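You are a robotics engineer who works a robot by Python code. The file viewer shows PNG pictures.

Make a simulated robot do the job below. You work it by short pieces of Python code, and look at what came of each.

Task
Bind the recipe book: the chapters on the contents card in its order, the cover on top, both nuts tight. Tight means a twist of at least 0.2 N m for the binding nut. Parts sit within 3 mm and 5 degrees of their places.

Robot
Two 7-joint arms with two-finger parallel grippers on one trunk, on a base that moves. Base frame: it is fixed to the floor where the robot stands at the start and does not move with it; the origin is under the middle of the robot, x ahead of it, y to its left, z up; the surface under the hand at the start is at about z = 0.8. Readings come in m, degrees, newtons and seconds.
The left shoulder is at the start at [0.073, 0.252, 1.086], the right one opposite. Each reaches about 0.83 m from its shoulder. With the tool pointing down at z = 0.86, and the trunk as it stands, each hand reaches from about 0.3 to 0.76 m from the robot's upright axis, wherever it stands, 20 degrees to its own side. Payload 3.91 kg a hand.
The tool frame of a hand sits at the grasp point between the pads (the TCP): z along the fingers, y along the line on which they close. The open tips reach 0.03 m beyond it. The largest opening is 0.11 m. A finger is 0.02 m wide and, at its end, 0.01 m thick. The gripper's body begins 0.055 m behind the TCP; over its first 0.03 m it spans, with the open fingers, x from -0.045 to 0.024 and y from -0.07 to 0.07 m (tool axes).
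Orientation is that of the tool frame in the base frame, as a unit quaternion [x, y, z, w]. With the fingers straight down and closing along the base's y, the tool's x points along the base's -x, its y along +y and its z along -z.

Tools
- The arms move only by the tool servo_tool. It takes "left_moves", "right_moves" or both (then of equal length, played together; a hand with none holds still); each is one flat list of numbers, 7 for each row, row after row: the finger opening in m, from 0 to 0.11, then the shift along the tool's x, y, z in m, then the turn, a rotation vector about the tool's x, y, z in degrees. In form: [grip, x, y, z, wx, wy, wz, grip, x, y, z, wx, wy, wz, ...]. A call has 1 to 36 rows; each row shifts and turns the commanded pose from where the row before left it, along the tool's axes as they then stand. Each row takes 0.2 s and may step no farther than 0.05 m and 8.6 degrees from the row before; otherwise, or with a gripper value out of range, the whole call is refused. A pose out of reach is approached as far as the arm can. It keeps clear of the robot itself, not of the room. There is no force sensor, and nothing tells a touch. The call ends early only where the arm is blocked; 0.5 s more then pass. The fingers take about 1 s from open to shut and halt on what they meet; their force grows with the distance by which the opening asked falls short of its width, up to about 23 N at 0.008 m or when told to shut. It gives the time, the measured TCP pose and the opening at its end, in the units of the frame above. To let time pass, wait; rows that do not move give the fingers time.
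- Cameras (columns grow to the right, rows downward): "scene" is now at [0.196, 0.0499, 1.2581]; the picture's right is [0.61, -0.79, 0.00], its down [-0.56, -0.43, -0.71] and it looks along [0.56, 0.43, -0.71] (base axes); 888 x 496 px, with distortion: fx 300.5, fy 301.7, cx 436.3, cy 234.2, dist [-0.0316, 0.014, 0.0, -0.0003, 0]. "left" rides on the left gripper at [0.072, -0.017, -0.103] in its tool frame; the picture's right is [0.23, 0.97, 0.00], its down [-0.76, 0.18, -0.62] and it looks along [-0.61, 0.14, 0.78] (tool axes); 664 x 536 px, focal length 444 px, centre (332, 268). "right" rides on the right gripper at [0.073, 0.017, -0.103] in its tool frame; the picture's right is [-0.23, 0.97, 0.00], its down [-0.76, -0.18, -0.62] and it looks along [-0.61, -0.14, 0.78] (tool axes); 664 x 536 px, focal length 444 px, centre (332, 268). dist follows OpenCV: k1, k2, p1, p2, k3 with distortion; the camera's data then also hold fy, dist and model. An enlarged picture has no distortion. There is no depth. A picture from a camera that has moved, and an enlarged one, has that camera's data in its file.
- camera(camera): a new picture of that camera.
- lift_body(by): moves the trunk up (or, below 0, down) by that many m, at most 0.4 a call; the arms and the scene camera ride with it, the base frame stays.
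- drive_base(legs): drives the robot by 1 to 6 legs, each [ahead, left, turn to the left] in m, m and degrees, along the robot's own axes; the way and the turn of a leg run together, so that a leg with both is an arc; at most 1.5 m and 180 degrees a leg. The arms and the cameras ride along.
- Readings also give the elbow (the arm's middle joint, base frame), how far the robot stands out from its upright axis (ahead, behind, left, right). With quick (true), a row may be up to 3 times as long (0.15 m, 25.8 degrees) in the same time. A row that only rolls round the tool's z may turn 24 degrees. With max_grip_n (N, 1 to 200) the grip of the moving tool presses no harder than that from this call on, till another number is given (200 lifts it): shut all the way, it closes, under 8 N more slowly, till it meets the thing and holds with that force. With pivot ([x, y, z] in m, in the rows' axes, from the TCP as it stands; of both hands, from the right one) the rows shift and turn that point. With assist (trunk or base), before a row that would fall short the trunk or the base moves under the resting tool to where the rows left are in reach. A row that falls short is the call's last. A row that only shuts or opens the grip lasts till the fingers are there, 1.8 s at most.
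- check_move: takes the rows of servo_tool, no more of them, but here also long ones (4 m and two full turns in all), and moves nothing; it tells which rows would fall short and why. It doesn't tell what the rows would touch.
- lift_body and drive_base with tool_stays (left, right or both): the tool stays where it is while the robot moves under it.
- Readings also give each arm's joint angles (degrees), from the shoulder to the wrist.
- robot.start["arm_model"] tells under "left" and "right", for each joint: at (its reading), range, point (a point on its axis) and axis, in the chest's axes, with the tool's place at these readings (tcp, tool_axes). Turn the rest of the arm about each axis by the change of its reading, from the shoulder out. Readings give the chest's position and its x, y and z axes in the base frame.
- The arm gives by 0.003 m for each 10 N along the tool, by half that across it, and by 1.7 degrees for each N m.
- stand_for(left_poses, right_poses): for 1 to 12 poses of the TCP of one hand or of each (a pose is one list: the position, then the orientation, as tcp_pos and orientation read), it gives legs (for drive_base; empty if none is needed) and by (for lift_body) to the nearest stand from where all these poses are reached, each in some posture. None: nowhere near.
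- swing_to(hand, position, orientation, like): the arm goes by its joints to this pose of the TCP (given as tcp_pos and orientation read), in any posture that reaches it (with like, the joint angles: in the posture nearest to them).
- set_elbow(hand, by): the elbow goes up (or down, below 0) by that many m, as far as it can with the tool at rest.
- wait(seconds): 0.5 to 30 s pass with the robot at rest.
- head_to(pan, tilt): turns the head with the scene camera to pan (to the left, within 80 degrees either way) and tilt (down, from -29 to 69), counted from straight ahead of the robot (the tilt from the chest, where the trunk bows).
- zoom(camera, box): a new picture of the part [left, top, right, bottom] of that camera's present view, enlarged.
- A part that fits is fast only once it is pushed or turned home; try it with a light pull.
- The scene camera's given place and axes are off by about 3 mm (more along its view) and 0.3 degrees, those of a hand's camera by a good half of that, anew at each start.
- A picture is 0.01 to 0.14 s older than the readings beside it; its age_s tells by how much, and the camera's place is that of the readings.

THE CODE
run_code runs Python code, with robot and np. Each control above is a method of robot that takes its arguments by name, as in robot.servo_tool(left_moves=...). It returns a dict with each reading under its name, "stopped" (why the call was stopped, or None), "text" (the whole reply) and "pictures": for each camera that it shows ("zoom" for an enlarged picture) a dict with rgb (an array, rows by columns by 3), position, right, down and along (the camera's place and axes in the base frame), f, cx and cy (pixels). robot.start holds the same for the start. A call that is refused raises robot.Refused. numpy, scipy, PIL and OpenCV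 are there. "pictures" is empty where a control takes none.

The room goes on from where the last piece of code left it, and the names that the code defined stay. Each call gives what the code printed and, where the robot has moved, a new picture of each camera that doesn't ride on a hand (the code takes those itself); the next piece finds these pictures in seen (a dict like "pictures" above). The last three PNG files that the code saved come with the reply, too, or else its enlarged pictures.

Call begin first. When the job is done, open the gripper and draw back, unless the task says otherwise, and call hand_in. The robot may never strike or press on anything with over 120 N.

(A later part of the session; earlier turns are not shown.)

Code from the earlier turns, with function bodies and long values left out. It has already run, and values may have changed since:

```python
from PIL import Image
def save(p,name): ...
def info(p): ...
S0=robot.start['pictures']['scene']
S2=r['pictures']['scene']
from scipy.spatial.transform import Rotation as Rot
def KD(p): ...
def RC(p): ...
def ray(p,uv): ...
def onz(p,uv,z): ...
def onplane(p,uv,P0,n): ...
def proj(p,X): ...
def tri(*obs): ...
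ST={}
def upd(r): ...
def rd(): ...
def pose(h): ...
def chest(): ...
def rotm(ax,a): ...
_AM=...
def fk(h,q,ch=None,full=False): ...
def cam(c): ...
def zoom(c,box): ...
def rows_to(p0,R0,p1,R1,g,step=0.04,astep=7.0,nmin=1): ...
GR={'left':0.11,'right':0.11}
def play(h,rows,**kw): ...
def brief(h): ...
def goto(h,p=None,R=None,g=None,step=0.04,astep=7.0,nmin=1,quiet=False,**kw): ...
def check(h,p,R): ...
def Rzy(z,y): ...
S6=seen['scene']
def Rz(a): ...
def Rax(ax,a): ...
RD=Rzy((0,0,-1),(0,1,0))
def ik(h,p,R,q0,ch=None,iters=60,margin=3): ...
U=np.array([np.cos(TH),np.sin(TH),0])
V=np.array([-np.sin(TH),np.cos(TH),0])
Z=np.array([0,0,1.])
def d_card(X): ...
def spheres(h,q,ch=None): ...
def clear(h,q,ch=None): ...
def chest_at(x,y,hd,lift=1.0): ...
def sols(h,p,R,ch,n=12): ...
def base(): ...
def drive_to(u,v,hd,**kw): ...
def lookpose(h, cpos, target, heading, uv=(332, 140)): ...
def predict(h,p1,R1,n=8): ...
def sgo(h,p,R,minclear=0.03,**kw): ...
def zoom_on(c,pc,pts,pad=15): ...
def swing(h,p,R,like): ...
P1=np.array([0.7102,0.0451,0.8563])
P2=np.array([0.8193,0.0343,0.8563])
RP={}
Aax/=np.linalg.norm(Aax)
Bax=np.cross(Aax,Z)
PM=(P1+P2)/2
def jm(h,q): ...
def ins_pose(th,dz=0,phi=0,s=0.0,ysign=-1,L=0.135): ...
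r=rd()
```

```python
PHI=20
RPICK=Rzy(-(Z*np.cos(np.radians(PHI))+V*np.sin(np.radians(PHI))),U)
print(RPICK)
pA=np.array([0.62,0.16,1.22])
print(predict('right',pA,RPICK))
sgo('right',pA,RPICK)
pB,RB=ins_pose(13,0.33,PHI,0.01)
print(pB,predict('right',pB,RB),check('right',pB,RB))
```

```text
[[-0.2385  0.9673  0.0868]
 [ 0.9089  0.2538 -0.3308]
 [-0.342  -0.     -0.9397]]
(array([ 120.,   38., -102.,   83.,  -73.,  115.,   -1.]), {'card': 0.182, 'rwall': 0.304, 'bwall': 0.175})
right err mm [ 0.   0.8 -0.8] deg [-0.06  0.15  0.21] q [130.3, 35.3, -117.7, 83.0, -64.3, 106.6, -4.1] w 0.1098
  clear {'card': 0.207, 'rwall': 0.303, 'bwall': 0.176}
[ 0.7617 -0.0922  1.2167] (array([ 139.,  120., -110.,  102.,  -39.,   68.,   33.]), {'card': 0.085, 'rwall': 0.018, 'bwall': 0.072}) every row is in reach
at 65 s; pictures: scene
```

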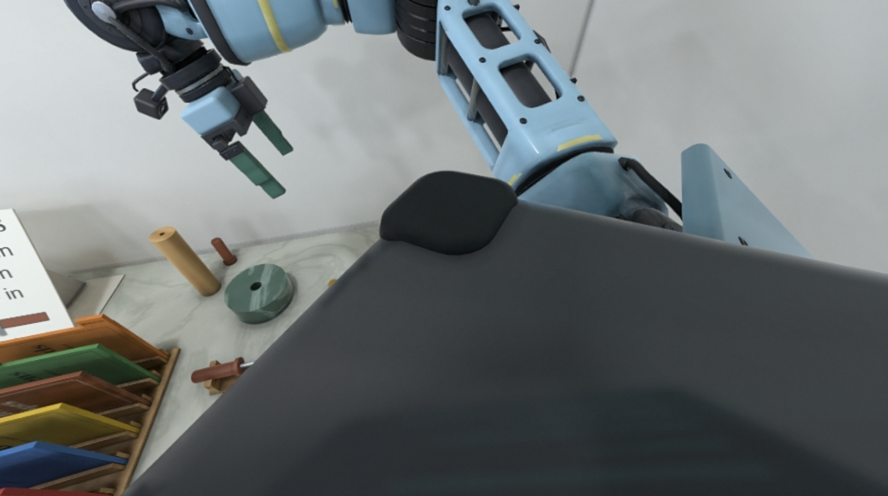

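```python
def manifold(h,p,R,q0,ch=None,step=5):
    q0,ok=ik(h,p,R,q0,ch,margin=0.5)
    if not ok: return []
    lo=_AM[h]['rng'][:,0];hi=_AM[h]['rng'][:,1];out=[q0];n0=None
    for sg in(1,-1):
        q=q0.copy();prev=None if n0 is None else -n0
        for i in range(70):
            pp,RR,P,A=fk(h,q,ch,True);J=np.vstack([np.cross(A,pp-P).T,0.3*A.T])
            n=np.linalg.svd(J)[2][-1]
            if prev is None: n0=n
            elif n@prev<0: n=-n
            prev=n;qn=q+step*n
            if (qn<lo+1).any() or (qn>hi-1).any():break
            q,ok=ik(h,p,R,qn,ch,margin=0.5)
            if not ok:break
            if sg==1: out.append(q)
            else: out.insert(0,q)
    return out
def interp(p0,R0,p1,R1,t):
    return p0+t*(p1-p0),R0@Rot.from_rotvec(Rot.from_matrix(R0.T@R1).as_rotvec()*t).as_matrix()
def cl(h,q,ch=None): return {k:round(float(x),3) for k,x in clear(h,q,ch).items()}
pB,RB=ins_pose(13,0.05,PHI,0.01)
q=np.array(ST['right_joint angles'])
for t in np.linspace(0,1,9):
    p,R=interp(pA,RPICK,pB,RB,t)
    M=manifold('right',p,R,q)
    if not M: print(t,'fail');continue
    c=[min(clear('right',m).values()) for m in M]
    ez=[fk('right',m,None,True)[2][3][2] for m in M]
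    ok=[i for i,m in enumerate(M) if jm('right',m)>6]
    b=min(ok,key=lambda i:abs(M[i][2]+132));q=M[b]
    print(round(t,2),p,'q',np.round(q),cl('right',q),'ez',round(ez[b],3),'| ends',np.round(M[0]),round(c[0],3),np.round(M[-1]),round(c[-1],3))
```

```text
0.0 [0.62 0.16 1.22] q [ 138.   31. -131.   83.  -56.   99.   -8.] {'card': 0.215, 'rwall': 0.303, 'bwall': 0.175} ez 1.436 | ends [ 124.   37. -107.   83.  -70.  112.   -2.] 0.175 [ 144.   25. -144.   83.  -48.   92.  -14.] 0.175
0.12 [0.6377 0.1285 1.1846] q [ 138.   43. -133.   89.  -54.   91.   -2.] {'card': 0.208, 'rwall': 0.303, 'bwall': 0.153} ez 1.411 | ends [108.  50. -86.  89. -75. 113.   9.] 0.153 [ 145.   37. -146.   89.  -46.   85.   -7.] 0.153
0.25 [0.6554 0.097  1.1492] q [ 136.   57. -131.   95.  -55.   85.    4.] {'card': 0.192, 'rwall': 0.237, 'bwall': 0.12} ez 1.367 | ends [ 144.   51. -145.   95.  -47.   79.   -1.] 0.12 [ 80.  58. -53.  95. -80. 114.  16.] 0.111
0.38 [0.6732 0.0654 1.1138] q [ 135.   70. -132.   98.  -54.   77.    5.] {'card': 0.166, 'rwall': 0.175, 'bwall': 0.097} ez 1.325 | ends [ 50.  57. -18.  98. -85. 114.  19.] 0.05 [ 142.   67. -143.   98.  -49.   73.    2.] 0.096
0.5 [0.6909 0.0339 1.0783] q [ 133.   82. -134.  100.  -51.   70.    4.] {'card': 0.149, 'rwall': 0.122, 'bwall': 0.082} ez 1.281 | ends [ 142.   80. -145.  100.  -49.   68.    2.] 0.082 [ 28.  52.   8. 100. -87. 112.  19.] -0.006
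0.62 [0.7086 0.0024 1.0429] q [ 126.   92. -133.   98.  -44.   63.   -2.] {'card': 0.128, 'rwall': 0.083, 'bwall': 0.078} ez 1.246 | ends [-37. 145. -31.  98.  46.  65. -71.] 0.078 [ 137.   92. -143.   98.  -45.   64.   -1.] 0.078
0.75 [ 0.7263 -0.0291  1.0075] q [ 116.   97. -133.   94.  -28.   57.  -14.] {'card': 0.111, 'rwall': 0.06, 'bwall': 0.073} ez 1.233 | ends [-53. 146. -39.  94.  69.  84. -82.] 0.073 [ 131.   99. -144.   94.  -33.   59.  -11.] 0.057
0.88 [ 0.744  -0.0607  0.9721] q [  99.   96. -131.   88.    1.   55.  -35.] {'card': 0.098, 'rwall': 0.06, 'bwall': 0.072} ez 1.238 | ends [-65. 138. -36.  88.  78.  94. -81.] 0.072 [ 117.   99. -145.   88.   -5.   55.  -31.] 0.053
1.0 [ 0.7617 -0.0922  0.9367] q [  81.   90. -132.   80.   33.   65.  -54.] {'card': 0.086, 'rwall': 0.081, 'bwall': 0.08} ez 1.232 | ends [ -6.  32.  45.  80. -70.  88.   8.] -0.058 [  95.   90. -146.   80.   33.   65.  -54.] 0.08
at 65 s; pictures: none, as the robot has not moved
```

```python
def Rth(th): return ins_pose(th,0,PHI,0.01)[1]
WP=[(np.array([0.66,0.20,1.12]),RPICK),(np.array([0.73,0.14,1.02]),Rth(55)),(np.array([0.76,0.04,0.95]),Rth(20)),(np.array([0.762,-0.092,0.925]),Rth(13)),ins_pose(13,-0.02,PHI,0.01)]
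q=np.array(ST['right_joint angles'])
for k in range(len(WP)-1):
  for t in np.linspace(0,1,4)[(0 if k==0 else 1):]:
    p,R=interp(*WP[k],*WP[k+1],t)
    M=manifold('right',p,R,q)
    if not M: print(t,'fail');continue
    c=[min(clear('right',m).values()) for m in M]
    ok=[i for i,m in enumerate(M) if jm('right',m)>6]
    b=min(ok,key=lambda i:abs(M[i][2]+132));q=M[b]
    print(k,round(t,2),p,'q',np.round(q),cl('right',q),'| ends',np.round(M[0]),round(c[0],3),np.round(M[-1]),round(c[-1],3))
```

```text
0 0.0 [0.66 0.2  1.12] q [ 123.   28. -131.   71.  -63.   93.  -14.] {'card': 0.198, 'rwall': 0.303, 'bwall': 0.126} | ends [101.  35. -89.  71. -91. 114.  -9.] 0.126 [ 128.   23. -144.   71.  -53.   86.  -18.] 0.126
0 0.33 [0.6833 0.18   1.0867] q [ 121.   39. -133.   70.  -49.   82.    7.] {'card': 0.186, 'rwall': 0.303, 'bwall': 0.075} | ends [ 82.  42. -60.  70. -94. 113.  17.] 0.075 [ 126.   35. -143.   70.  -42.   78.    3.] 0.075
0 0.67 [0.7067 0.16   1.0533] q [ 120.   53. -133.   78.  -42.   64.   29.] {'card': 0.173, 'rwall': 0.274, 'bwall': 0.041} | ends [  54.   38.  -15.   78. -109.  113.   41.] 0.013 [ 125.   50. -143.   78.  -35.   61.   24.] 0.041
0 1.0 [0.73 0.14 1.02] q [ 118.   68. -133.   89.  -42.   40.   52.] {'card': 0.155, 'rwall': 0.196, 'bwall': 0.04} | ends [ 124.   65. -143.   89.  -35.   37.   47.] 0.04 [  40.   19.   23.   90. -133.  113.   55.] -0.036
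1 0.33 [0.74   0.1067 0.9967] q [ 113.   76. -133.   92.  -28.   32.   28.] {'card': 0.141, 'rwall': 0.154, 'bwall': 0.043} | ends [  36.   12.   39.   92. -134.  113.   40.] -0.052 [ 122.   73. -146.   92.  -18.   30.   21.] 0.043
1 0.67 [0.75   0.0733 0.9733] q [ 104.   81. -132.   90.    2.   32.  -10.] {'card': 0.13, 'rwall': 0.13, 'bwall': 0.046} | ends [ 114.   78. -146.   90.    9.   32.  -15.] 0.046 [  35.    8.   53.   90. -132.  113.   25.] -0.063
1 1.0 [0.76 0.04 0.95] q [  93.   80. -132.   84.   29.   45.  -41.] {'card': 0.113, 'rwall': 0.129, 'bwall': 0.047} | ends [ 101.   79. -143.   84.   33.   46.  -44.] 0.047 [  33.    8.   62.   84. -124.  113.   14.] -0.064
2 0.33 [ 0.7607 -0.004   0.9417] q [  90.   84. -133.   84.   30.   51.  -46.] {'card': 0.102, 'rwall': 0.11, 'bwall': 0.058} | ends [  99.   83. -144.   84.   33.   52.  -48.] 0.058 [  27.   12.   63.   84. -115.  113.   13.] -0.064
2 0.67 [ 0.7613 -0.048   0.9333] q [  83.   86. -131.   81.   32.   58.  -51.] {'card': 0.092, 'rwall': 0.096, 'bwall': 0.068} | ends [  96.   85. -146.   81.   35.   59.  -53.] 0.068 [  17.   17.   60.   81. -102.  108.   12.] -0.067
2 1.0 [ 0.762 -0.092  0.925] q [  79.   87. -133.   78.   36.   67.  -56.] {'card': 0.085, 'rwall': 0.09, 'bwall': 0.079} | ends [  89.   87. -144.   78.   37.   68.  -57.] 0.079 [ 11.  20.  62.  78. -95. 108.   8.] -0.061
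3 0.33 [ 0.7619 -0.0921  0.9056] q [  72.   83. -131.   74.   40.   70.  -59.] {'card': 0.081, 'rwall': 0.105, 'bwall': 0.079} | ends [  16.   18.   67.   74. -103.  113.    4.] -0.067 [  81.   82. -143.   74.   43.   71.  -61.] 0.079
3 0.67 [ 0.7618 -0.0921  0.8861] q [  69.   79. -133.   70.   45.   73.  -62.] {'card': 0.077, 'rwall': 0.12, 'bwall': 0.079} | ends [  17.   18.   68.   70. -105.  113.   -1.] -0.068 [  77.   78. -144.   70.   49.   75.  -63.] 0.079
3 1.0 [ 0.7617 -0.0922  0.8667] q [  65.   75. -133.   66.   49.   76.  -63.] {'card': 0.073, 'rwall': 0.134, 'bwall': 0.08} | ends [  72.   73. -145.   66.   54.   78.  -65.] 0.078 [  19.   18.   71.   66. -110.  114.   -5.] -0.065
at 65 s; pictures: none, as the robot has not moved
```

```python
r=drive_to(0.115,-0.13,55)
p,R=lookpose('left',np.array([0.27,0.33,1.22]),np.array([0.72,-0.12,1.0]),-45,uv=(332,170));print(p,R)
print(predict('left',p,R),check('left',p,R))
for q in sols('left',p,R,None,10):
    P=fk('left',q,None,True)[2];print(np.round(q),P[3])
```

```text
base u,v,hd 0.11679375464687392 -0.1293719787105609 55.2 None
[0.3631 0.2449 1.1974] [[-0.4646  0.7696  0.438 ]
 [ 0.5246  0.6377 -0.564 ]
 [-0.7134 -0.0322 -0.7   ]]
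(array([ 93.,  32., -72.,  99., 118., -71., -39.]), {'card': 0.38, 'rwall': 0.671, 'bwall': 0.424}) every row is in reach
[  67.   13.  -33.   99.   91. -103.  -30.] [0.0609 0.3276 1.1142]
[ 95.  32. -75.  99. -60.  69. 140.] [-0.0179  0.3831  1.2548]
[ 73.  20. -43.  99.  99. -93. -31.] [0.0323 0.3524 1.1459]
[ 96.  32. -76.  99. 121. -69. -40.] [-0.0185  0.3832  1.2576]
[ 80.  26. -54.  99. 106. -84. -33.] [0.0095 0.3695 1.1823]
at 66 s; pictures: scene
```

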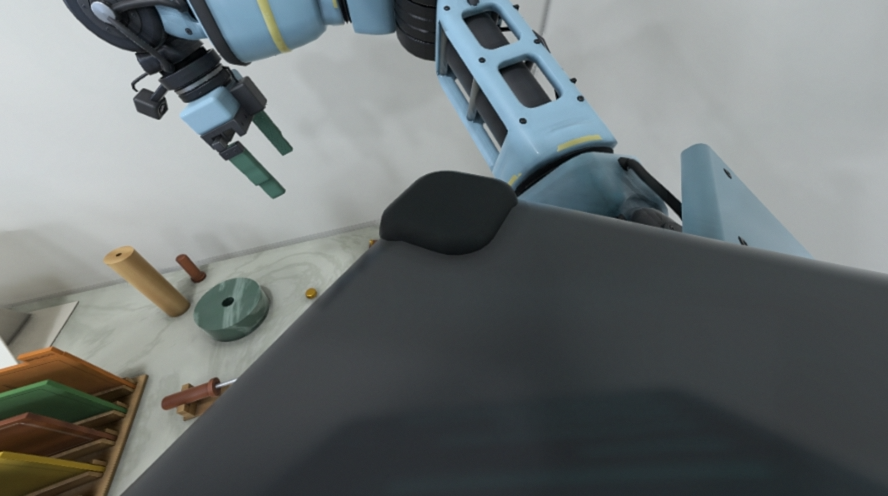

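```python
LW=(p,R)
sgo('left',*LW)
def stepgo(h,p1,R1,n=3,minclear=0.03,**kw):
    p0,R0=pose(h)
    for t in np.linspace(0,1,n+1)[1:]:
        if not sgo(h,*interp(p0,R0,np.array(p1,float),R1,t),minclear=minclear,**kw): return False
    return True
WP=[(np.array([0.64,0.19,1.12]),RPICK),(np.array([0.70,0.13,1.02]),Rth(55)),(np.array([0.74,0.04,0.95]),Rth(20)),(np.array([0.762,-0.092,0.925]),Rth(13))]
GR['right']=0.03
ok=stepgo('right',*WP[0],1) and stepgo('right',*WP[1],3) and stepgo('right',*WP[2],3)
save(cam('left'),'a.png')
```

```text
left err mm [ 0.4  0.  -0.4] deg [-0.13  0.22  0.23] q [92.4, 31.4, -71.0, 99.2, 117.5, -71.5, -38.1] w 0.1101
  clear {'card': 0.38, 'rwall': 0.671, 'bwall': 0.423}
right err mm [-2.2  2.6  0.8] deg [-0.3   0.14 -0.13] q [116.3, 23.5, -117.7, 68.7, -69.9, 98.5, -10.7] w 0.0299
  clear {'card': 0.193, 'rwall': 0.288, 'bwall': 0.149}
right err mm [ 2.3 -0.4  0.1] deg [ 0.22 -0.06 -0.03] q [112.8, 35.5, -115.7, 70.1, -59.0, 87.7, 12.8] w 0.0299
  clear {'card': 0.175, 'rwall': 0.288, 'bwall': 0.099}
right err mm [ 0.6 -1.2 -0.4] deg [-0.01  0.16 -0.16] q [109.9, 50.3, -115.9, 80.1, -52.4, 67.4, 36.4] w 0.0299
  clear {'card': 0.158, 'rwall': 0.252, 'bwall': 0.071}
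right err mm [-2.   0.8  0.2] deg [ 0.28 -0.04  0.21] q [106.0, 63.9, -117.4, 92.5, -53.2, 40.6, 61.1] w 0.0299
  clear {'card': 0.143, 'rwall': 0.176, 'bwall': 0.073}
right err mm [ 1.3 -0.  -0.3] deg [-0.16  0.02  0.22] q [94.2, 71.9, -109.9, 94.1, -42.2, 32.5, 39.2] w 0.0299
  clear {'card': 0.124, 'rwall': 0.134, 'bwall': 0.07}
right err mm [ 0.7  0.7 -0.1] deg [ 0.07 -0.44 -0.11] q [75.6, 76.5, -97.1, 92.5, -18.1, 29.7, 5.8] w 0.0299
  clear {'card': 0.098, 'rwall': 0.107, 'bwall': 0.071}
right err mm [-2.1 -0.6 -0.9] deg [-0.17  0.26 -0.03] q [57.7, 76.6, -86.0, 85.7, 7.5, 38.3, -26.2] w 0.0299
  clear {'card': 0.073, 'rwall': 0.097, 'bwall': 0.068}
at 80 s; pictures: scene, a.png
```

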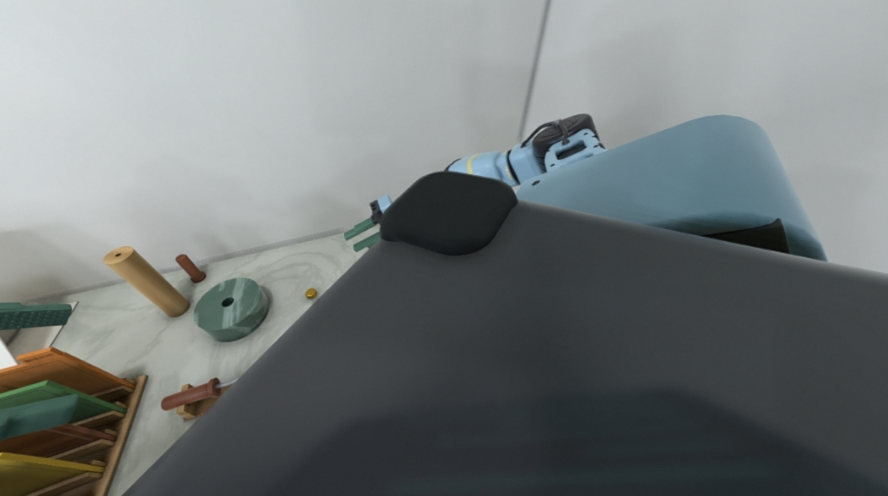

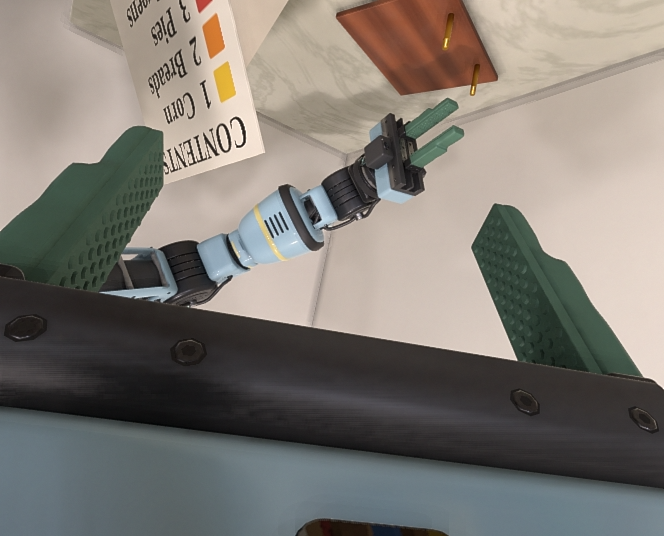

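```python
def elbow_up(h='right',q3=-135):
    p,R=pose(h);q=np.array(ST[h+'_joint angles'])
    M=manifold(h,p,R,q,step=3);b=min(M,key=lambda m:abs(m[2]-q3))
    dz=fk(h,b,None,True)[2][3][2]-fk(h,q,None,True)[2][3][2]
    print('dz',round(dz,4),np.round(b))
    if dz>0.004:
        r=upd(robot.set_elbow(hand=h,by=float(dz)));print(r['stopped'],ST[h+'_joint angles'],cl(h,ST[h+'_joint angles']),'tool moved',pose(h)[0]-p)
elbow_up()
ok=stepgo('right',*WP[3],2)
elbow_up()
save(cam('left'),'a.png')
```

```text
dz 0.0415 [  96.   73. -135.   86.   32.   42.  -43.]
None [92.6, 73.5, -130.7, 85.6, 29.2, 41.6, -41.1] {'card': 0.099, 'rwall': 0.12, 'bwall': 0.067} tool moved [0.0003 0.     0.0001]
right err mm [ 0.9  1.  -0.1] deg [-0.02  0.01  0.01] q [83.0, 79.0, -125.4, 82.1, 28.6, 51.7, -45.7] w 0.0299
  clear {'card': 0.083, 'rwall': 0.091, 'bwall': 0.074}
right err mm [-0.7  0.4  1.1] deg [-0.    0.02 -0.12] q [75.7, 81.2, -125.6, 75.1, 32.2, 65.0, -51.7] w 0.0299
  clear {'card': 0.075, 'rwall': 0.077, 'bwall': 0.08}
dz 0.004 [  83.   80. -135.   75.   35.   66.  -53.]
None [75.7, 81.1, -125.6, 75.1, 32.2, 65.0, -51.6] {'card': 0.075, 'rwall': 0.078, 'bwall': 0.08} tool moved [ 0.      0.0001 -0.0001]
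at 84 s; pictures: scene, a.png
```

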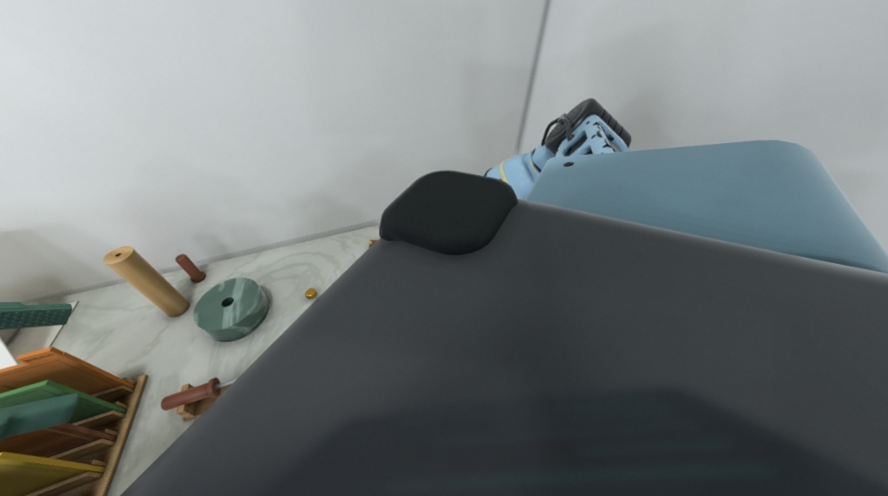

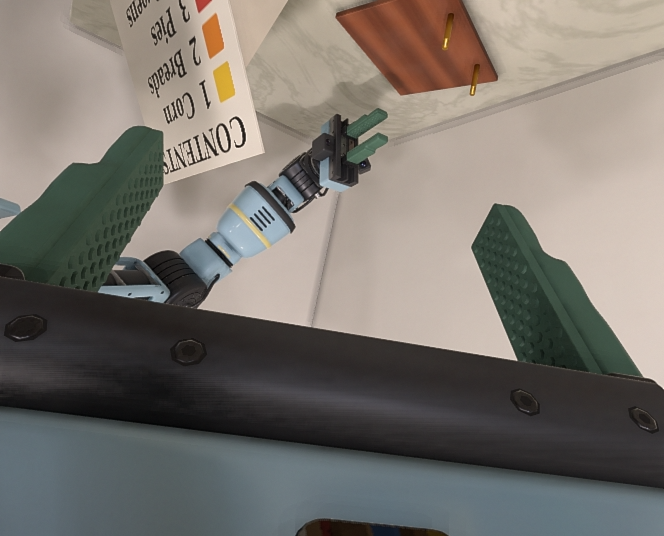

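```python
from PIL import ImageDraw
def overlay(pc,pts=(),lines=(),name='a.png',flip=False,scale=1):
    im=Image.fromarray(pc['rgb']).copy()
    if scale!=1: im=im.resize((im.width*scale,im.height*scale),Image.LANCZOS)
    d=ImageDraw.Draw(im)
    for X in pts:
        u,v=(proj(pc,X)[0]+0.5)*scale-0.5;d.line([u-4,v,u+4,v],fill=(255,0,255));d.line([u,v-4,u,v+4],fill=(255,0,255))
    for L in lines:
        uv=(proj(pc,np.array(L))+0.5)*scale-0.5;d.line([tuple(x) for x in uv],fill=(0,255,255))
    if flip: im=im.rotate(180)
    im.save(name)
for cp in [(0.54,0.16,1.12),(0.51,0.15,1.10),(0.48,0.15,1.10)]:
    p,R=lookpose('left',np.array(cp),np.array([0.765,0.0,0.86]),-28,uv=(332,160));print(p,predict('left',p,R),check('left',p,R))
```

```text
[0.6317 0.1049 1.0495] (array([ 95., -23., -90.,  40., 107., -70., -32.]), {'card': 0.122, 'rwall': 0.594, 'bwall': 0.224, 'fail': np.float64(0.875)}) left hand would fall short: row 8, 9 (row 8: the arm would meet the robot's body; short by 0.023 m and 2.0 degrees; no clear posture reaches the last pose from here; it does with the base 0.0 m ahead and -0.1 to the left; it does with the tool turned by [4.0, -28.0, 11.0] degrees about the base axes; with assist the robot looks for a place from which the rows are in reach)
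[0.6099 0.0992 1.0379] (array([ 91., -23., -90.,  45.,  98., -64., -23.]), {'card': 0.083, 'rwall': 0.566, 'bwall': 0.229, 'fail': np.float64(1.0)}) left hand would fall short: row 9 (row 9: the arm would meet the robot's body; short by 0.024 m and 2.0 degrees; no clear posture reaches the last pose from here; it does with the base 0.1 m ahead and 0.0 to the left; it does with the tool turned by [2.0, -14.0, 6.0] degrees about the base axes; with assist the robot looks for a place from which the rows are in reach)
[0.5841 0.1021 1.0428] (array([ 92., -16., -92.,  60.,  95., -59., -14.]), {'card': 0.084, 'rwall': 0.573, 'bwall': 0.253}) every row is in reach
at 84 s; pictures: scene
```

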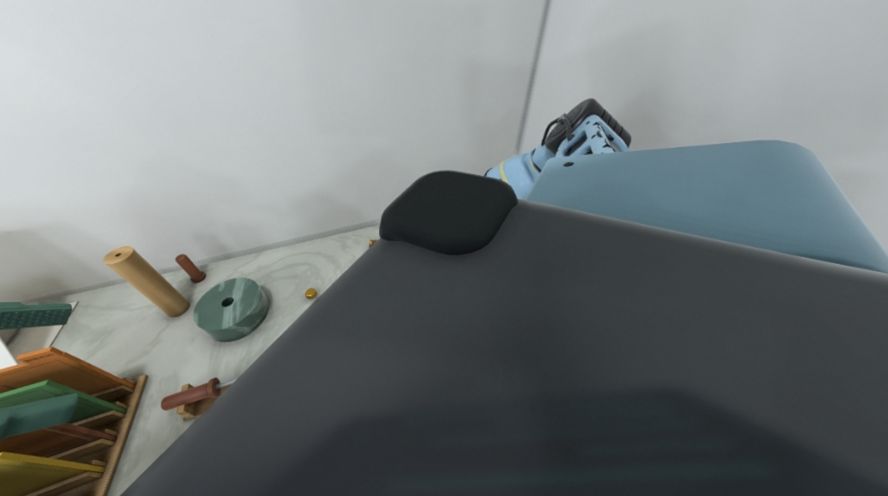

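```python
for cp,hd in [((0.52,0.24,1.14),-40),((0.54,0.22,1.18),-40),((0.50,0.20,1.12),-32),((0.53,0.27,1.08),-45),((0.55,0.22,1.25),-40)]:
    p,R=lookpose('left',np.array(cp),np.array([0.765,0.0,0.86]),hd,uv=(332,160));print(cp,p,predict('left',p,R),check('left',p,R)[:120])
```

```text
(0.52, 0.24, 1.14) [0.6048 0.1671 1.0775] (array([ 96., -23., -90.,  31., 113., -74., -50.]), {'card': 0.167, 'rwall': 0.643, 'bwall': 0.213, 'fail': np.float64(1.0)}) left hand would fall short: row 7 (row 7: the arm would meet the robot's body; short by 0.028 m and 2.0 degrees; no clea
(0.54, 0.22, 1.18) [0.6196 0.1525 1.1057] (array([101., -23., -90.,  32., 114., -79., -47.]), {'card': 0.186, 'rwall': 0.64, 'bwall': 0.219, 'fail': np.float64(0.875)}) left hand would fall short: row 7, 8 (row 7: the arm would meet the robot's body; short by 0.018 m and 2.0 degrees; no c
(0.5, 0.2, 1.12) [0.5945 0.138  1.0597] (array([ 92., -20., -87.,  42., 104., -69., -35.]), {'card': 0.131, 'rwall': 0.612, 'bwall': 0.223}) left hand would fall short: row 8 (row 8: the arm would meet the robot's body; short by 0.008 m and 1.0 degrees; the las
(0.53, 0.27, 1.08) [0.6134 0.1849 1.033 ] (array([ 87., -20., -83.,  31., 109., -73., -61.]), {'card': 0.172, 'rwall': 0.669, 'bwall': 0.216, 'fail': np.float64(1.0)}) left hand would fall short: row 8 (row 8: the arm would meet the robot's body; short by 0.038 m and 1.0 degrees; no clea
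(0.55, 0.22, 1.25) [0.6222 0.1574 1.1647] (array([104., -23., -79.,  31., 103., -88., -42.]), {'card': 0.231, 'rwall': 0.654, 'bwall': 0.224, 'fail': np.float64(0.875)}) left hand would fall short: row 6, 7 (row 6: the arm would meet the robot's body; short by 0.03 m and 3.0 degrees; no cl
at 84 s; pictures: scene
```

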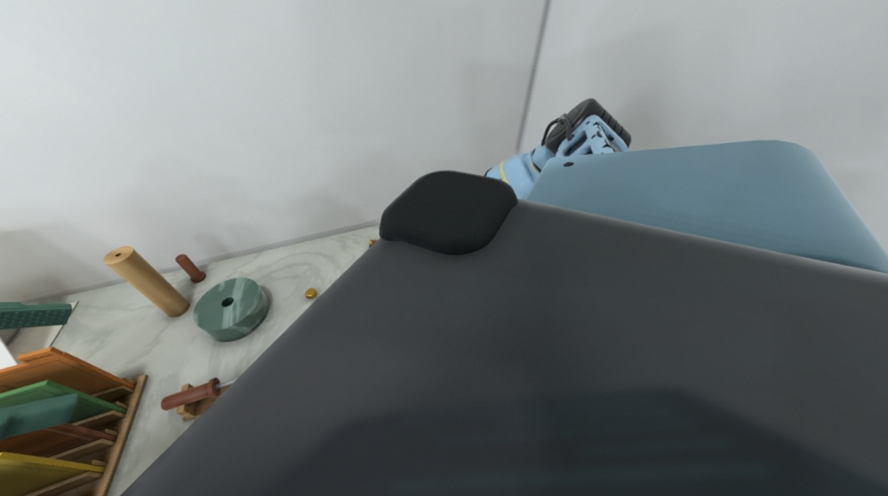

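```python
LW2=lookpose('left',np.array((0.475,0.15,1.10)),np.array([0.765,0.0,0.86]),-28,uv=(332,160))
sgo('left',*LW2)
sgo('right',*ins_pose(13,0.005,PHI,0.01))
v=cam('left')
def gripbox(h):
    p,R=pose(h);L=[]
    for zz in(-0.055,-0.085):
        L.append([p+R@[x,y,zz] for x,y in[(-.045,-.07),(.024,-.07),(.024,.07),(-.045,.07),(-.045,-.07)]])
    return L
p,R=pose('right')
z=zoom_on('left',v,[X for L in gripbox('right') for X in L]+[p+R@[0,0,0.03],p+R@[0,0,-0.2]],pad=20)
overlay(z,[p],gripbox('right'),'a.png',flip=True);overlay(v,[P1,P2],[],'b.png',flip=True)
print(np.array(gripbox('right'))[:,:,2])
save(cam('right'),'c.png')
```

```text
left err mm [-1.1 -1.2 -1.5] deg [ 0.23  0.15 -0.46] q [91.0, -14.3, -90.4, 62.7, 92.5, -60.0, -12.3] w 0.1101
  clear {'card': 0.084, 'rwall': 0.573, 'bwall': 0.258}
right err mm [ 0.6 -0.9 -0.5] deg [ 0.17 -0.03 -0.03] q [69.2, 75.5, -125.5, 68.5, 37.8, 69.2, -55.7] w 0.0299
  clear {'card': 0.065, 'rwall': 0.1, 'bwall': 0.078}
[[0.9743 0.9691 0.8326 0.8378 0.9743]
 [0.9806 0.9754 0.8389 0.8441 0.9806]]
at 87 s; pictures: scene, a.png, b.png, c.png
```

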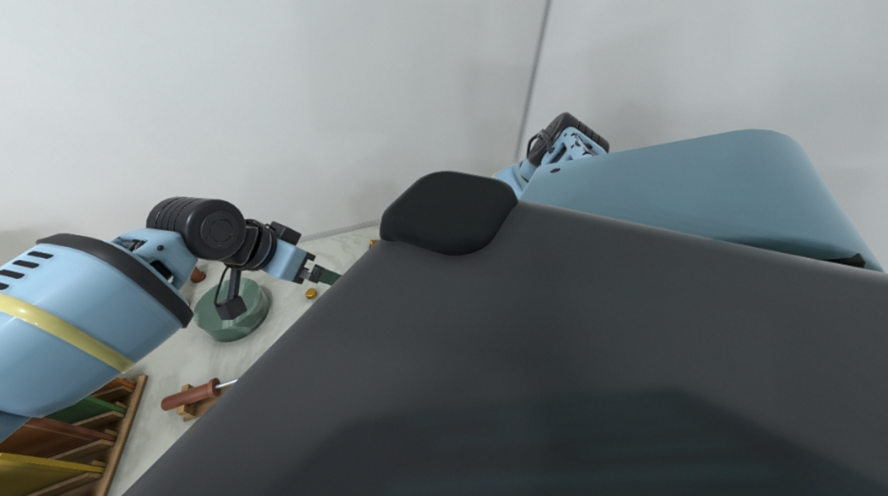

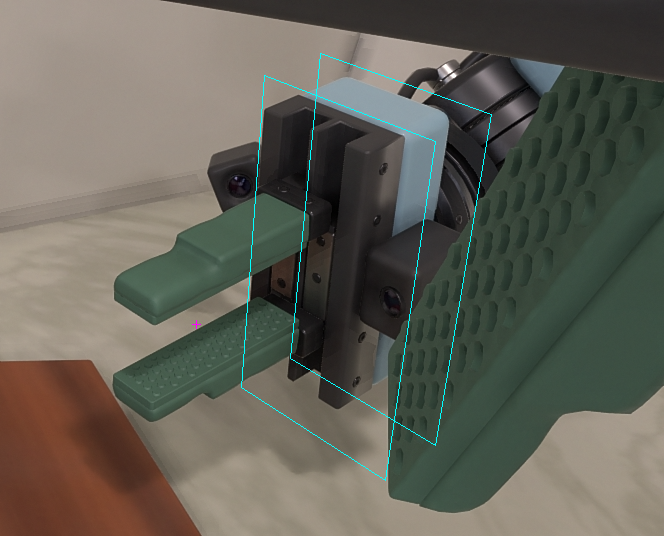

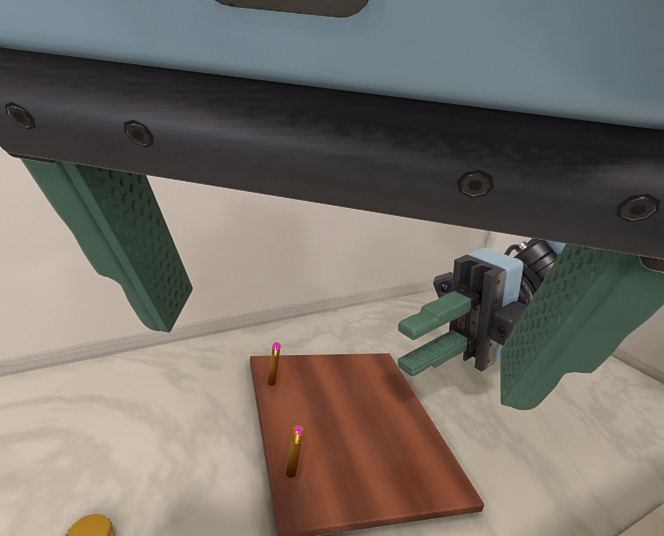

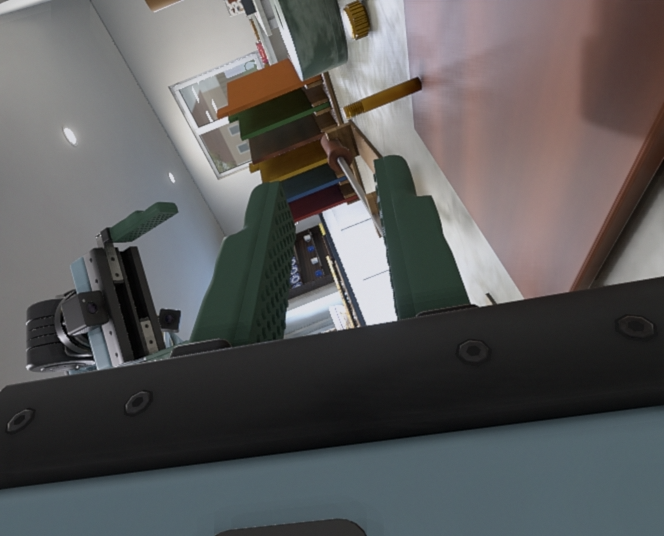

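```python
def rel(p,R):
    x,y,h=base();return np.array([x,y,0])+Rz(h)@np.array(p,float),Rz(h)@R
def path_out():
    ok=stepgo('right',*WP[3],1,quiet=True) and stepgo('right',*WP[2],2,quiet=True) and stepgo('right',*WP[1],2,quiet=True) and stepgo('right',*WP[0],2,quiet=True)
    brief('right');return ok
sgo('left',*LW)
LPARK=((0.30,0.36,1.22),Rz(-75)@RD)
sgo('left',*rel(*LPARK))
if path_out():
    sgo('right',(0.56,0.17,1.14),RPICK)
    r=drive_to(0.115,0.28,base()[2])
    robot.head_to(pan=-15,tilt=40);rd()
    brief('right');brief('left')
```

```text
left err mm [-3.9 -0.1  0.1] deg [ 0.18 -0.33  0.22] q [91.5, 32.2, -69.9, 100.5, 116.8, -71.7, -37.8] w 0.1101
  clear {'card': 0.38, 'rwall': 0.669, 'bwall': 0.428}
left err mm [ 0.3 -1.8  0.3] deg [-0.13 -0.09  0.1 ] q [108.7, 75.7, -72.2, 125.0, 109.7, -111.4, -21.4] w 0.1101
  clear {'card': 0.557, 'rwall': 0.669, 'bwall': 0.714}
  clear {'card': 0.074, 'rwall': 0.078, 'bwall': 0.078}
  clear {'card': 0.081, 'rwall': 0.09, 'bwall': 0.072}
  clear {'card': 0.094, 'rwall': 0.114, 'bwall': 0.065}
  clear {'card': 0.133, 'rwall': 0.135, 'bwall': 0.07}
  clear {'card': 0.146, 'rwall': 0.199, 'bwall': 0.071}
  clear {'card': 0.173, 'rwall': 0.287, 'bwall': 0.08}
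  clear {'card': 0.198, 'rwall': 0.287, 'bwall': 0.149}
right p [0.6399 0.1892 1.1189] z [ 0.0882 -0.3302 -0.9398] y [0.9683 0.25   0.0031] w 0.0299 q [118.6, 22.8, -122.4, 69.3, -66.8, 95.8, -11.4] elb [0.6117, -0.0516, 1.3592]
right err mm [ 0.8 -0.8  1.3] deg [-0.1  -0.13  0.09] q [124.6, 23.4, -120.6, 85.8, -62.2, 94.6, 2.3] w 0.0299
  clear {'card': 0.211, 'rwall': 0.287, 'bwall': 0.231}
base u,v,hd 0.11217482457529027 0.28217083253146996 55.0 None
right p [0.4566 0.5664 1.1414] z [ 0.0874 -0.3315 -0.9394] y [0.9676 0.2524 0.001 ] w 0.0299 q [124.5, 23.3, -120.6, 85.7, -62.2, 94.6, 2.3] elb [0.5036, 0.3346, 1.3887]
left p [-0.0822  0.7523  1.2191] z [ 0.  0. -1.] y [0.3389 0.9408 0.    ] w 0.1101 q [108.6, 75.6, -72.2, 125.0, 109.7, -111.4, -21.4] elb [-0.3666, 0.7153, 1.2867]
at 109 s; pictures: scene
```

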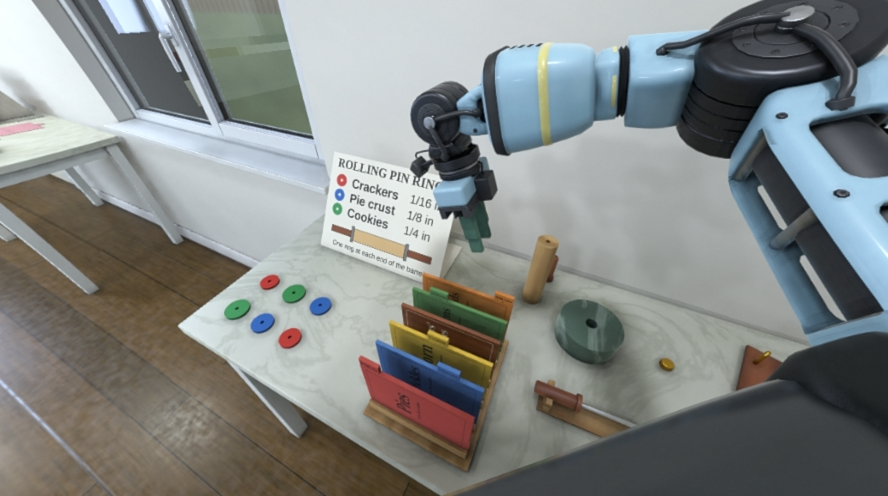

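```python
S7=seen['scene']
X,e=tri((S7,(334,152)),(S0,(207,39)),(S2,(345,68)));print('card2 TL',X,X@U,X@V,e)
X,e=tri((S6,(150,160)),(S2,(441,86)));print('card2 TR',X,X@U,X@V,e)
X=onz(S7,(321,245),0.8);print('BL',X@U,X@V)
RU=Rz(0.15)@U;RV=Rz(0.15)@V
TOP={}
for k in 'ycg':
    TOP[k]=(RP[k+'RL']+RP[k+'RR'])/2-0.0035*U;TOP[k][2]=0.9688
TOP['o']=RP['oRL']-0.1*V-0.0035*U;TOP['o'][2]=0.9688
TOP['r']=RP['rTabRL']-0.1*V-0.0035*U;TOP['r'][2]=0.9688
for k in 'rycgo':print(k,TOP[k],TOP[k]@U,TOP[k]@V)
def pickpose(k,dz=0,lean=1.5):
    return TOP[k]+0.01*V-0.010*Z+dz*Z,Rax(V,lean)@RPICK
p,R=pickpose('g',0.065)
sgo('right',p,R,g=0.03)
v=cam('right')
overlay(v,[],[[TOP[k]-0.1*V,TOP[k]+0.1*V] for k in 'ycgo']+[[p,p-0.065*Z]],'a.png')
s=cam('scene');z=zoom_on('scene',s,[TOP['g']-0.1*V,TOP['g']+0.1*V,p+0.1*Z,p-0.12*Z])
overlay(z,[pose('right')[0]],[[TOP[k]-0.1*V,TOP[k]+0.1*V] for k in 'ycgo'],'b.png')
```

```text
card2 TL [0.5748 1.1709 1.0505] 0.8531135534020005 0.9866699877548529 [array([-0.2,  0.3]), array([0.9, 1.3]), array([-0.2, -1.3])]
card2 TR [0.6758 0.7597 1.0571] 0.8464734771566996 0.5633410228125606 [array([ 0.9, -0.5]), array([-0.8,  0.1])]
BL 0.6935237276140214 0.9742898102458007
r [0.2496 0.5257 0.9688] 0.3748491121706948 0.4451665615219889
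y [0.3361 0.5501 0.9688] 0.46463704270751555 0.44677799130150686
c [0.3794 0.5617 0.9688] 0.5095195812659178 0.44708031255376507
g [0.4227 0.5726 0.9688] 0.5541268609227412 0.44656771986483945
o [0.4655 0.5829 0.9688] 0.5982310337449149 0.44570205316888817
right err mm [ 0.7 -0.2 -0.4] deg [ 0.05  0.19 -0.06] q [112.8, 17.8, -123.4, 84.4, -66.5, 83.7, 6.8] w 0.0299
  clear {'card': 0.332, 'rwall': 0.697, 'bwall': 0.257}
at 111 s; pictures: scene, a.png, b.png
```

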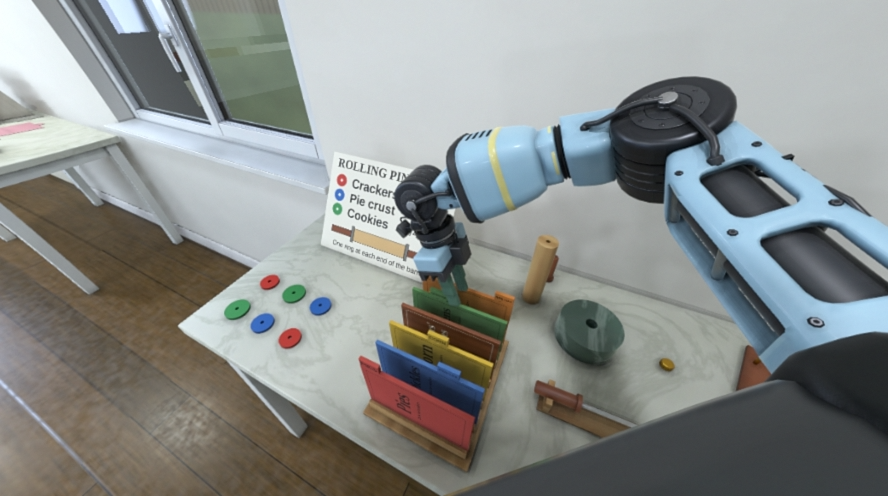

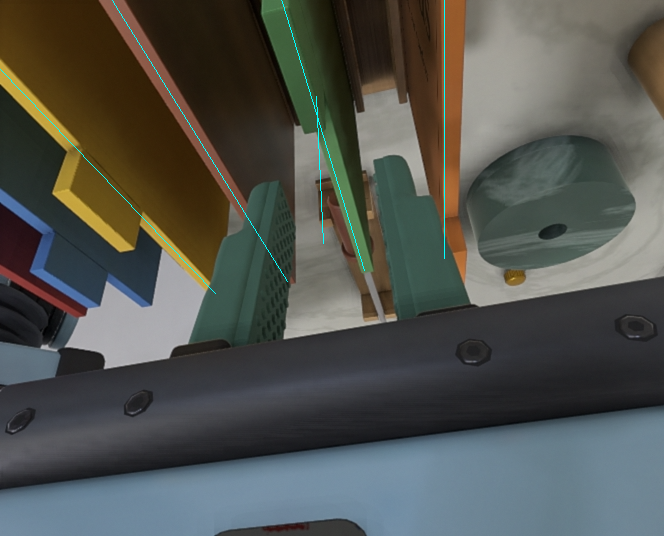

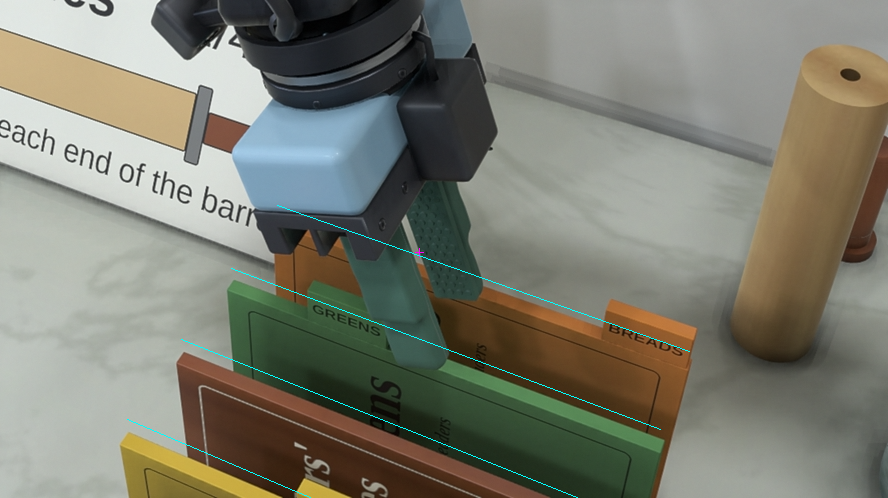

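```python
def grip(h,g,n=1,**kw):
    GR[h]=g
    r=play(h,[[g,0,0,0,0,0,0]]*n,**kw);print('width',ST[h+'_width']);return r
def pickpose(k,dz=0):
    return TOP[k]+0.01*V-0.010*Z+dz*Z+0.0005*U,RPICK
goto('right',*pickpose('g',0.05))
goto('right',*pickpose('g',0),step=0.015)
goto('right',*pickpose('g',0))
save(cam('right'),'a.png')
grip('right',0.0,2)
brief('right');GP=pose('right')
save(cam('right'),'b.png')
```

```text
right err mm [-0.3 -0.4  0.3] deg [-0.34 -0.25  0.03] q [111.8, 16.8, -124.4, 84.6, -68.4, 82.3, 8.5] w 0.0299
right err mm [-1.3  0.6 -0.9] deg [0.01 0.21 0.04] q [106.1, 15.4, -125.8, 81.6, -71.4, 78.4, 8.4] w 0.0299
right err mm [ 0.9 -1.5  0.2] deg [ 0.32 -0.2  -0.14] q [106.5, 15.7, -125.9, 82.3, -71.9, 78.1, 8.8] w 0.0299
width 0.0068
right p [0.4199 0.5813 0.9593] z [ 0.0862 -0.326  -0.9414] y [0.9684 0.2495 0.0023] w 0.0068 q [106.5, 15.8, -125.9, 82.4, -71.8, 78.1, 8.9] elb [0.4927, 0.3895, 1.2928]
at 114 s; pictures: scene, a.png, b.png
```

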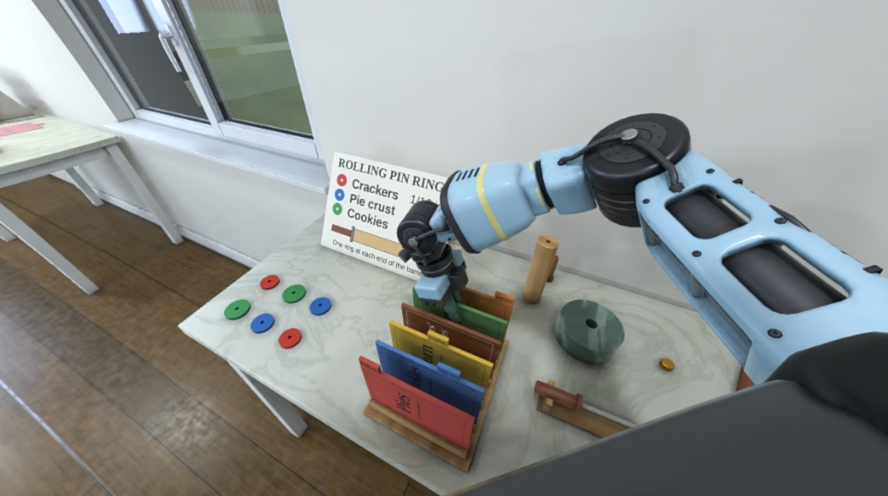

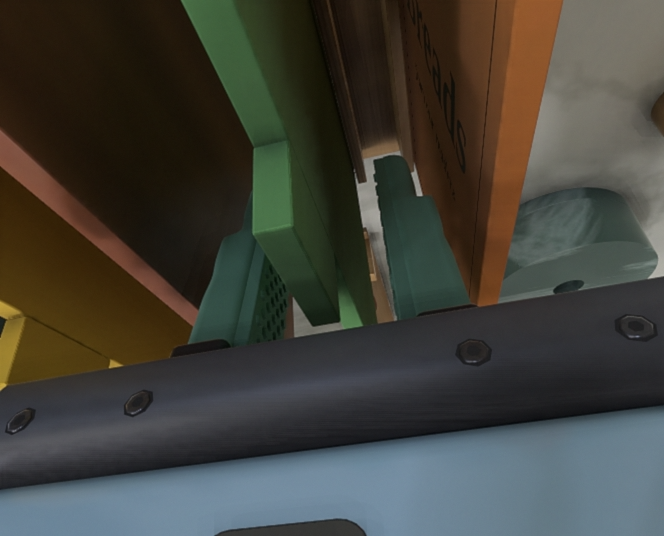

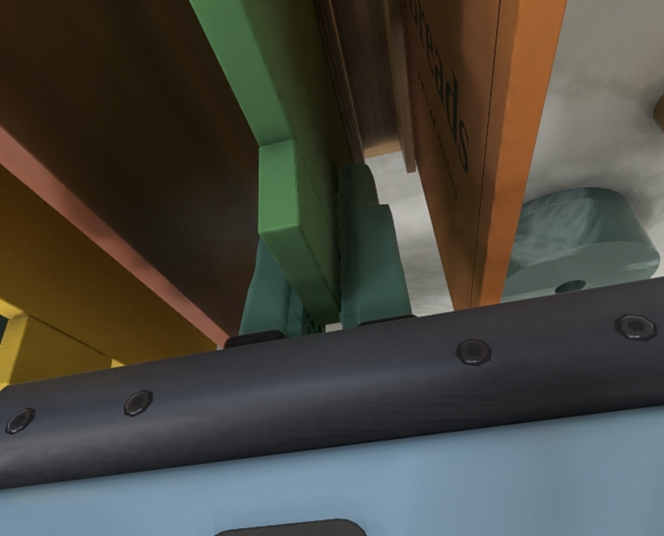

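```python
p,R=pose('right')
goto('right',p+0.045*Z,R,step=0.012)
sgo('right',p+0.215*Z,R,step=0.025)
s=cam('scene');p,R=pose('right')
z=zoom_on('scene',s,[p-0.11*V+0.03*Z,p+0.1*V+0.03*Z,p-0.11*V-0.16*Z,p+0.1*V-0.16*Z]);save(z,'a.png')
```

```text
right err mm [1.8 0.4 0.7] deg [ 0.   -0.15  0.12] q [111.0, 17.3, -123.8, 85.0, -69.7, 81.9, 9.0] w 0.0068
right err mm [-0.4  1.5 -0.5] deg [-0.14  0.28  0.29] q [126.0, 19.2, -116.9, 83.6, -58.8, 97.8, 5.2] w 0.0068
  clear {'card': 0.335, 'rwall': 0.697, 'bwall': 0.261}
at 117 s; pictures: scene, a.png
```

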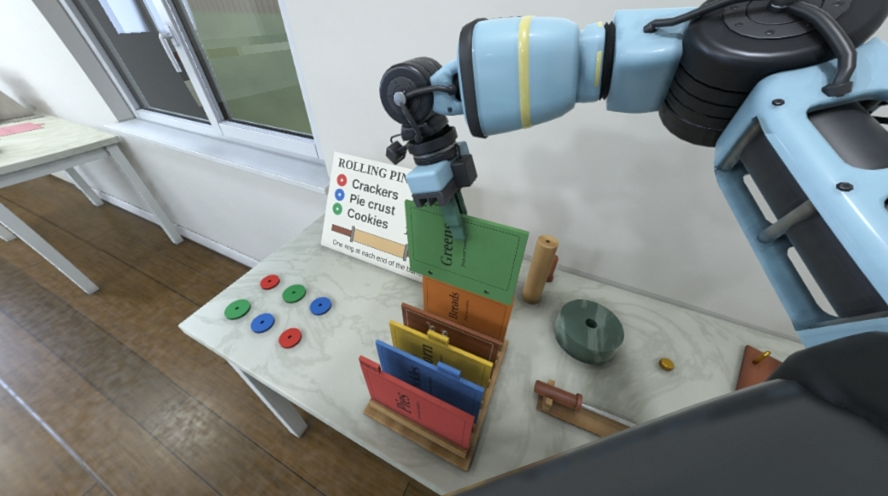

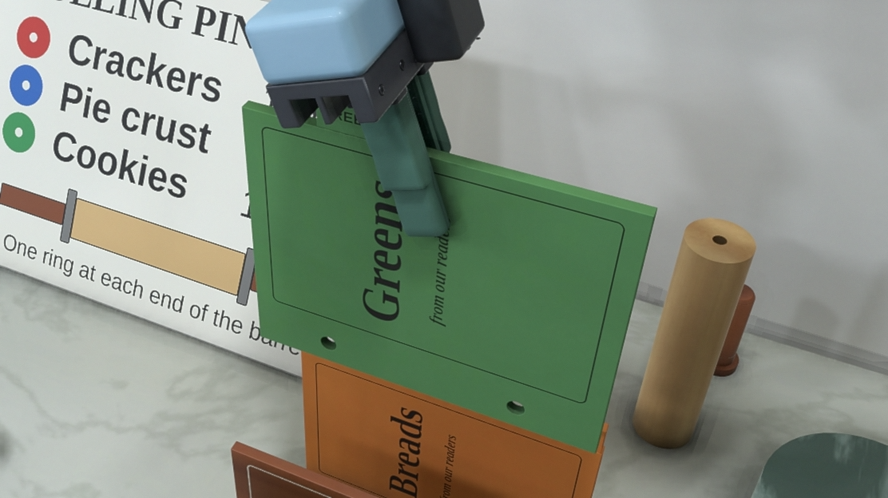

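```python
pR,RR_=pose('right')
tgt=pR-0.01*V-0.09*Z
for cp,hd in [((0.16,0.62,1.20),-10),((0.17,0.70,1.18),-25),((0.14,0.66,1.15),-18)]:
    p,R=lookpose('left',np.array(cp),tgt,hd,uv=(332,150));print(cp,p,predict('left',p,R),check('left',p,R)[:120])
p,R=lookpose('left',np.array((0.16,0.62,1.20)),tgt,-10,uv=(332,150))
if sgo('left',p,R):
    v=cam('left');H1=v
    h0=[pR-0.01*V-0.135*Z+s*V for s in(-0.055,0.055)]
    overlay(v,h0,[],'a.png',flip=True)
    HZ=[zoom_on('left',v,[x],pad=45) for x in h0]
    overlay(HZ[0],h0,[],'b.png');overlay(HZ[1],h0,[],'c.png');print(info(HZ[0]))
```

```text
(0.16, 0.62, 1.2) [0.2842 0.6047 1.1728] (array([ 95.,  31., -78., 118.,  81., -59.,  20.]), {'card': 0.66, 'rwall': 1.081, 'bwall': 0.447}) every row is in reach
(0.17, 0.7, 1.18) [0.2864 0.6493 1.1632] (array([ 89.,  33., -74., 105., 102., -57., -18.]), {'card': 0.715, 'rwall': 1.081, 'bwall': 0.418}) every row is in reach
(0.14, 0.66, 1.15) [0.2642 0.6288 1.147 ] (array([ 86.,  40., -77., 120.,  85., -45.,   1.]), {'card': 0.696, 'rwall': 1.081, 'bwall': 0.461}) every row is in reach
left err mm [ 0.1 -0.6  1. ] deg [ 0.07 -0.05  0.07] q [93.8, 30.4, -76.5, 117.8, 80.7, -59.9, 20.3] w 0.1101
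  clear {'card': 0.659, 'rwall': 1.08, 'bwall': 0.447}
{'position': [0.161, 0.6194, 1.1983], 'right': [0.0861, 0.9777, -0.1918], 'down': [0.1769, 0.1744, 0.9686], 'along': [0.9805, -0.1173, -0.1579], 'f': 2646.6, 'cx': 707.2, 'cy': 1334.0, 'age_s': 0.049}
at 120 s; pictures: scene, a.png, b.png, c.png
```

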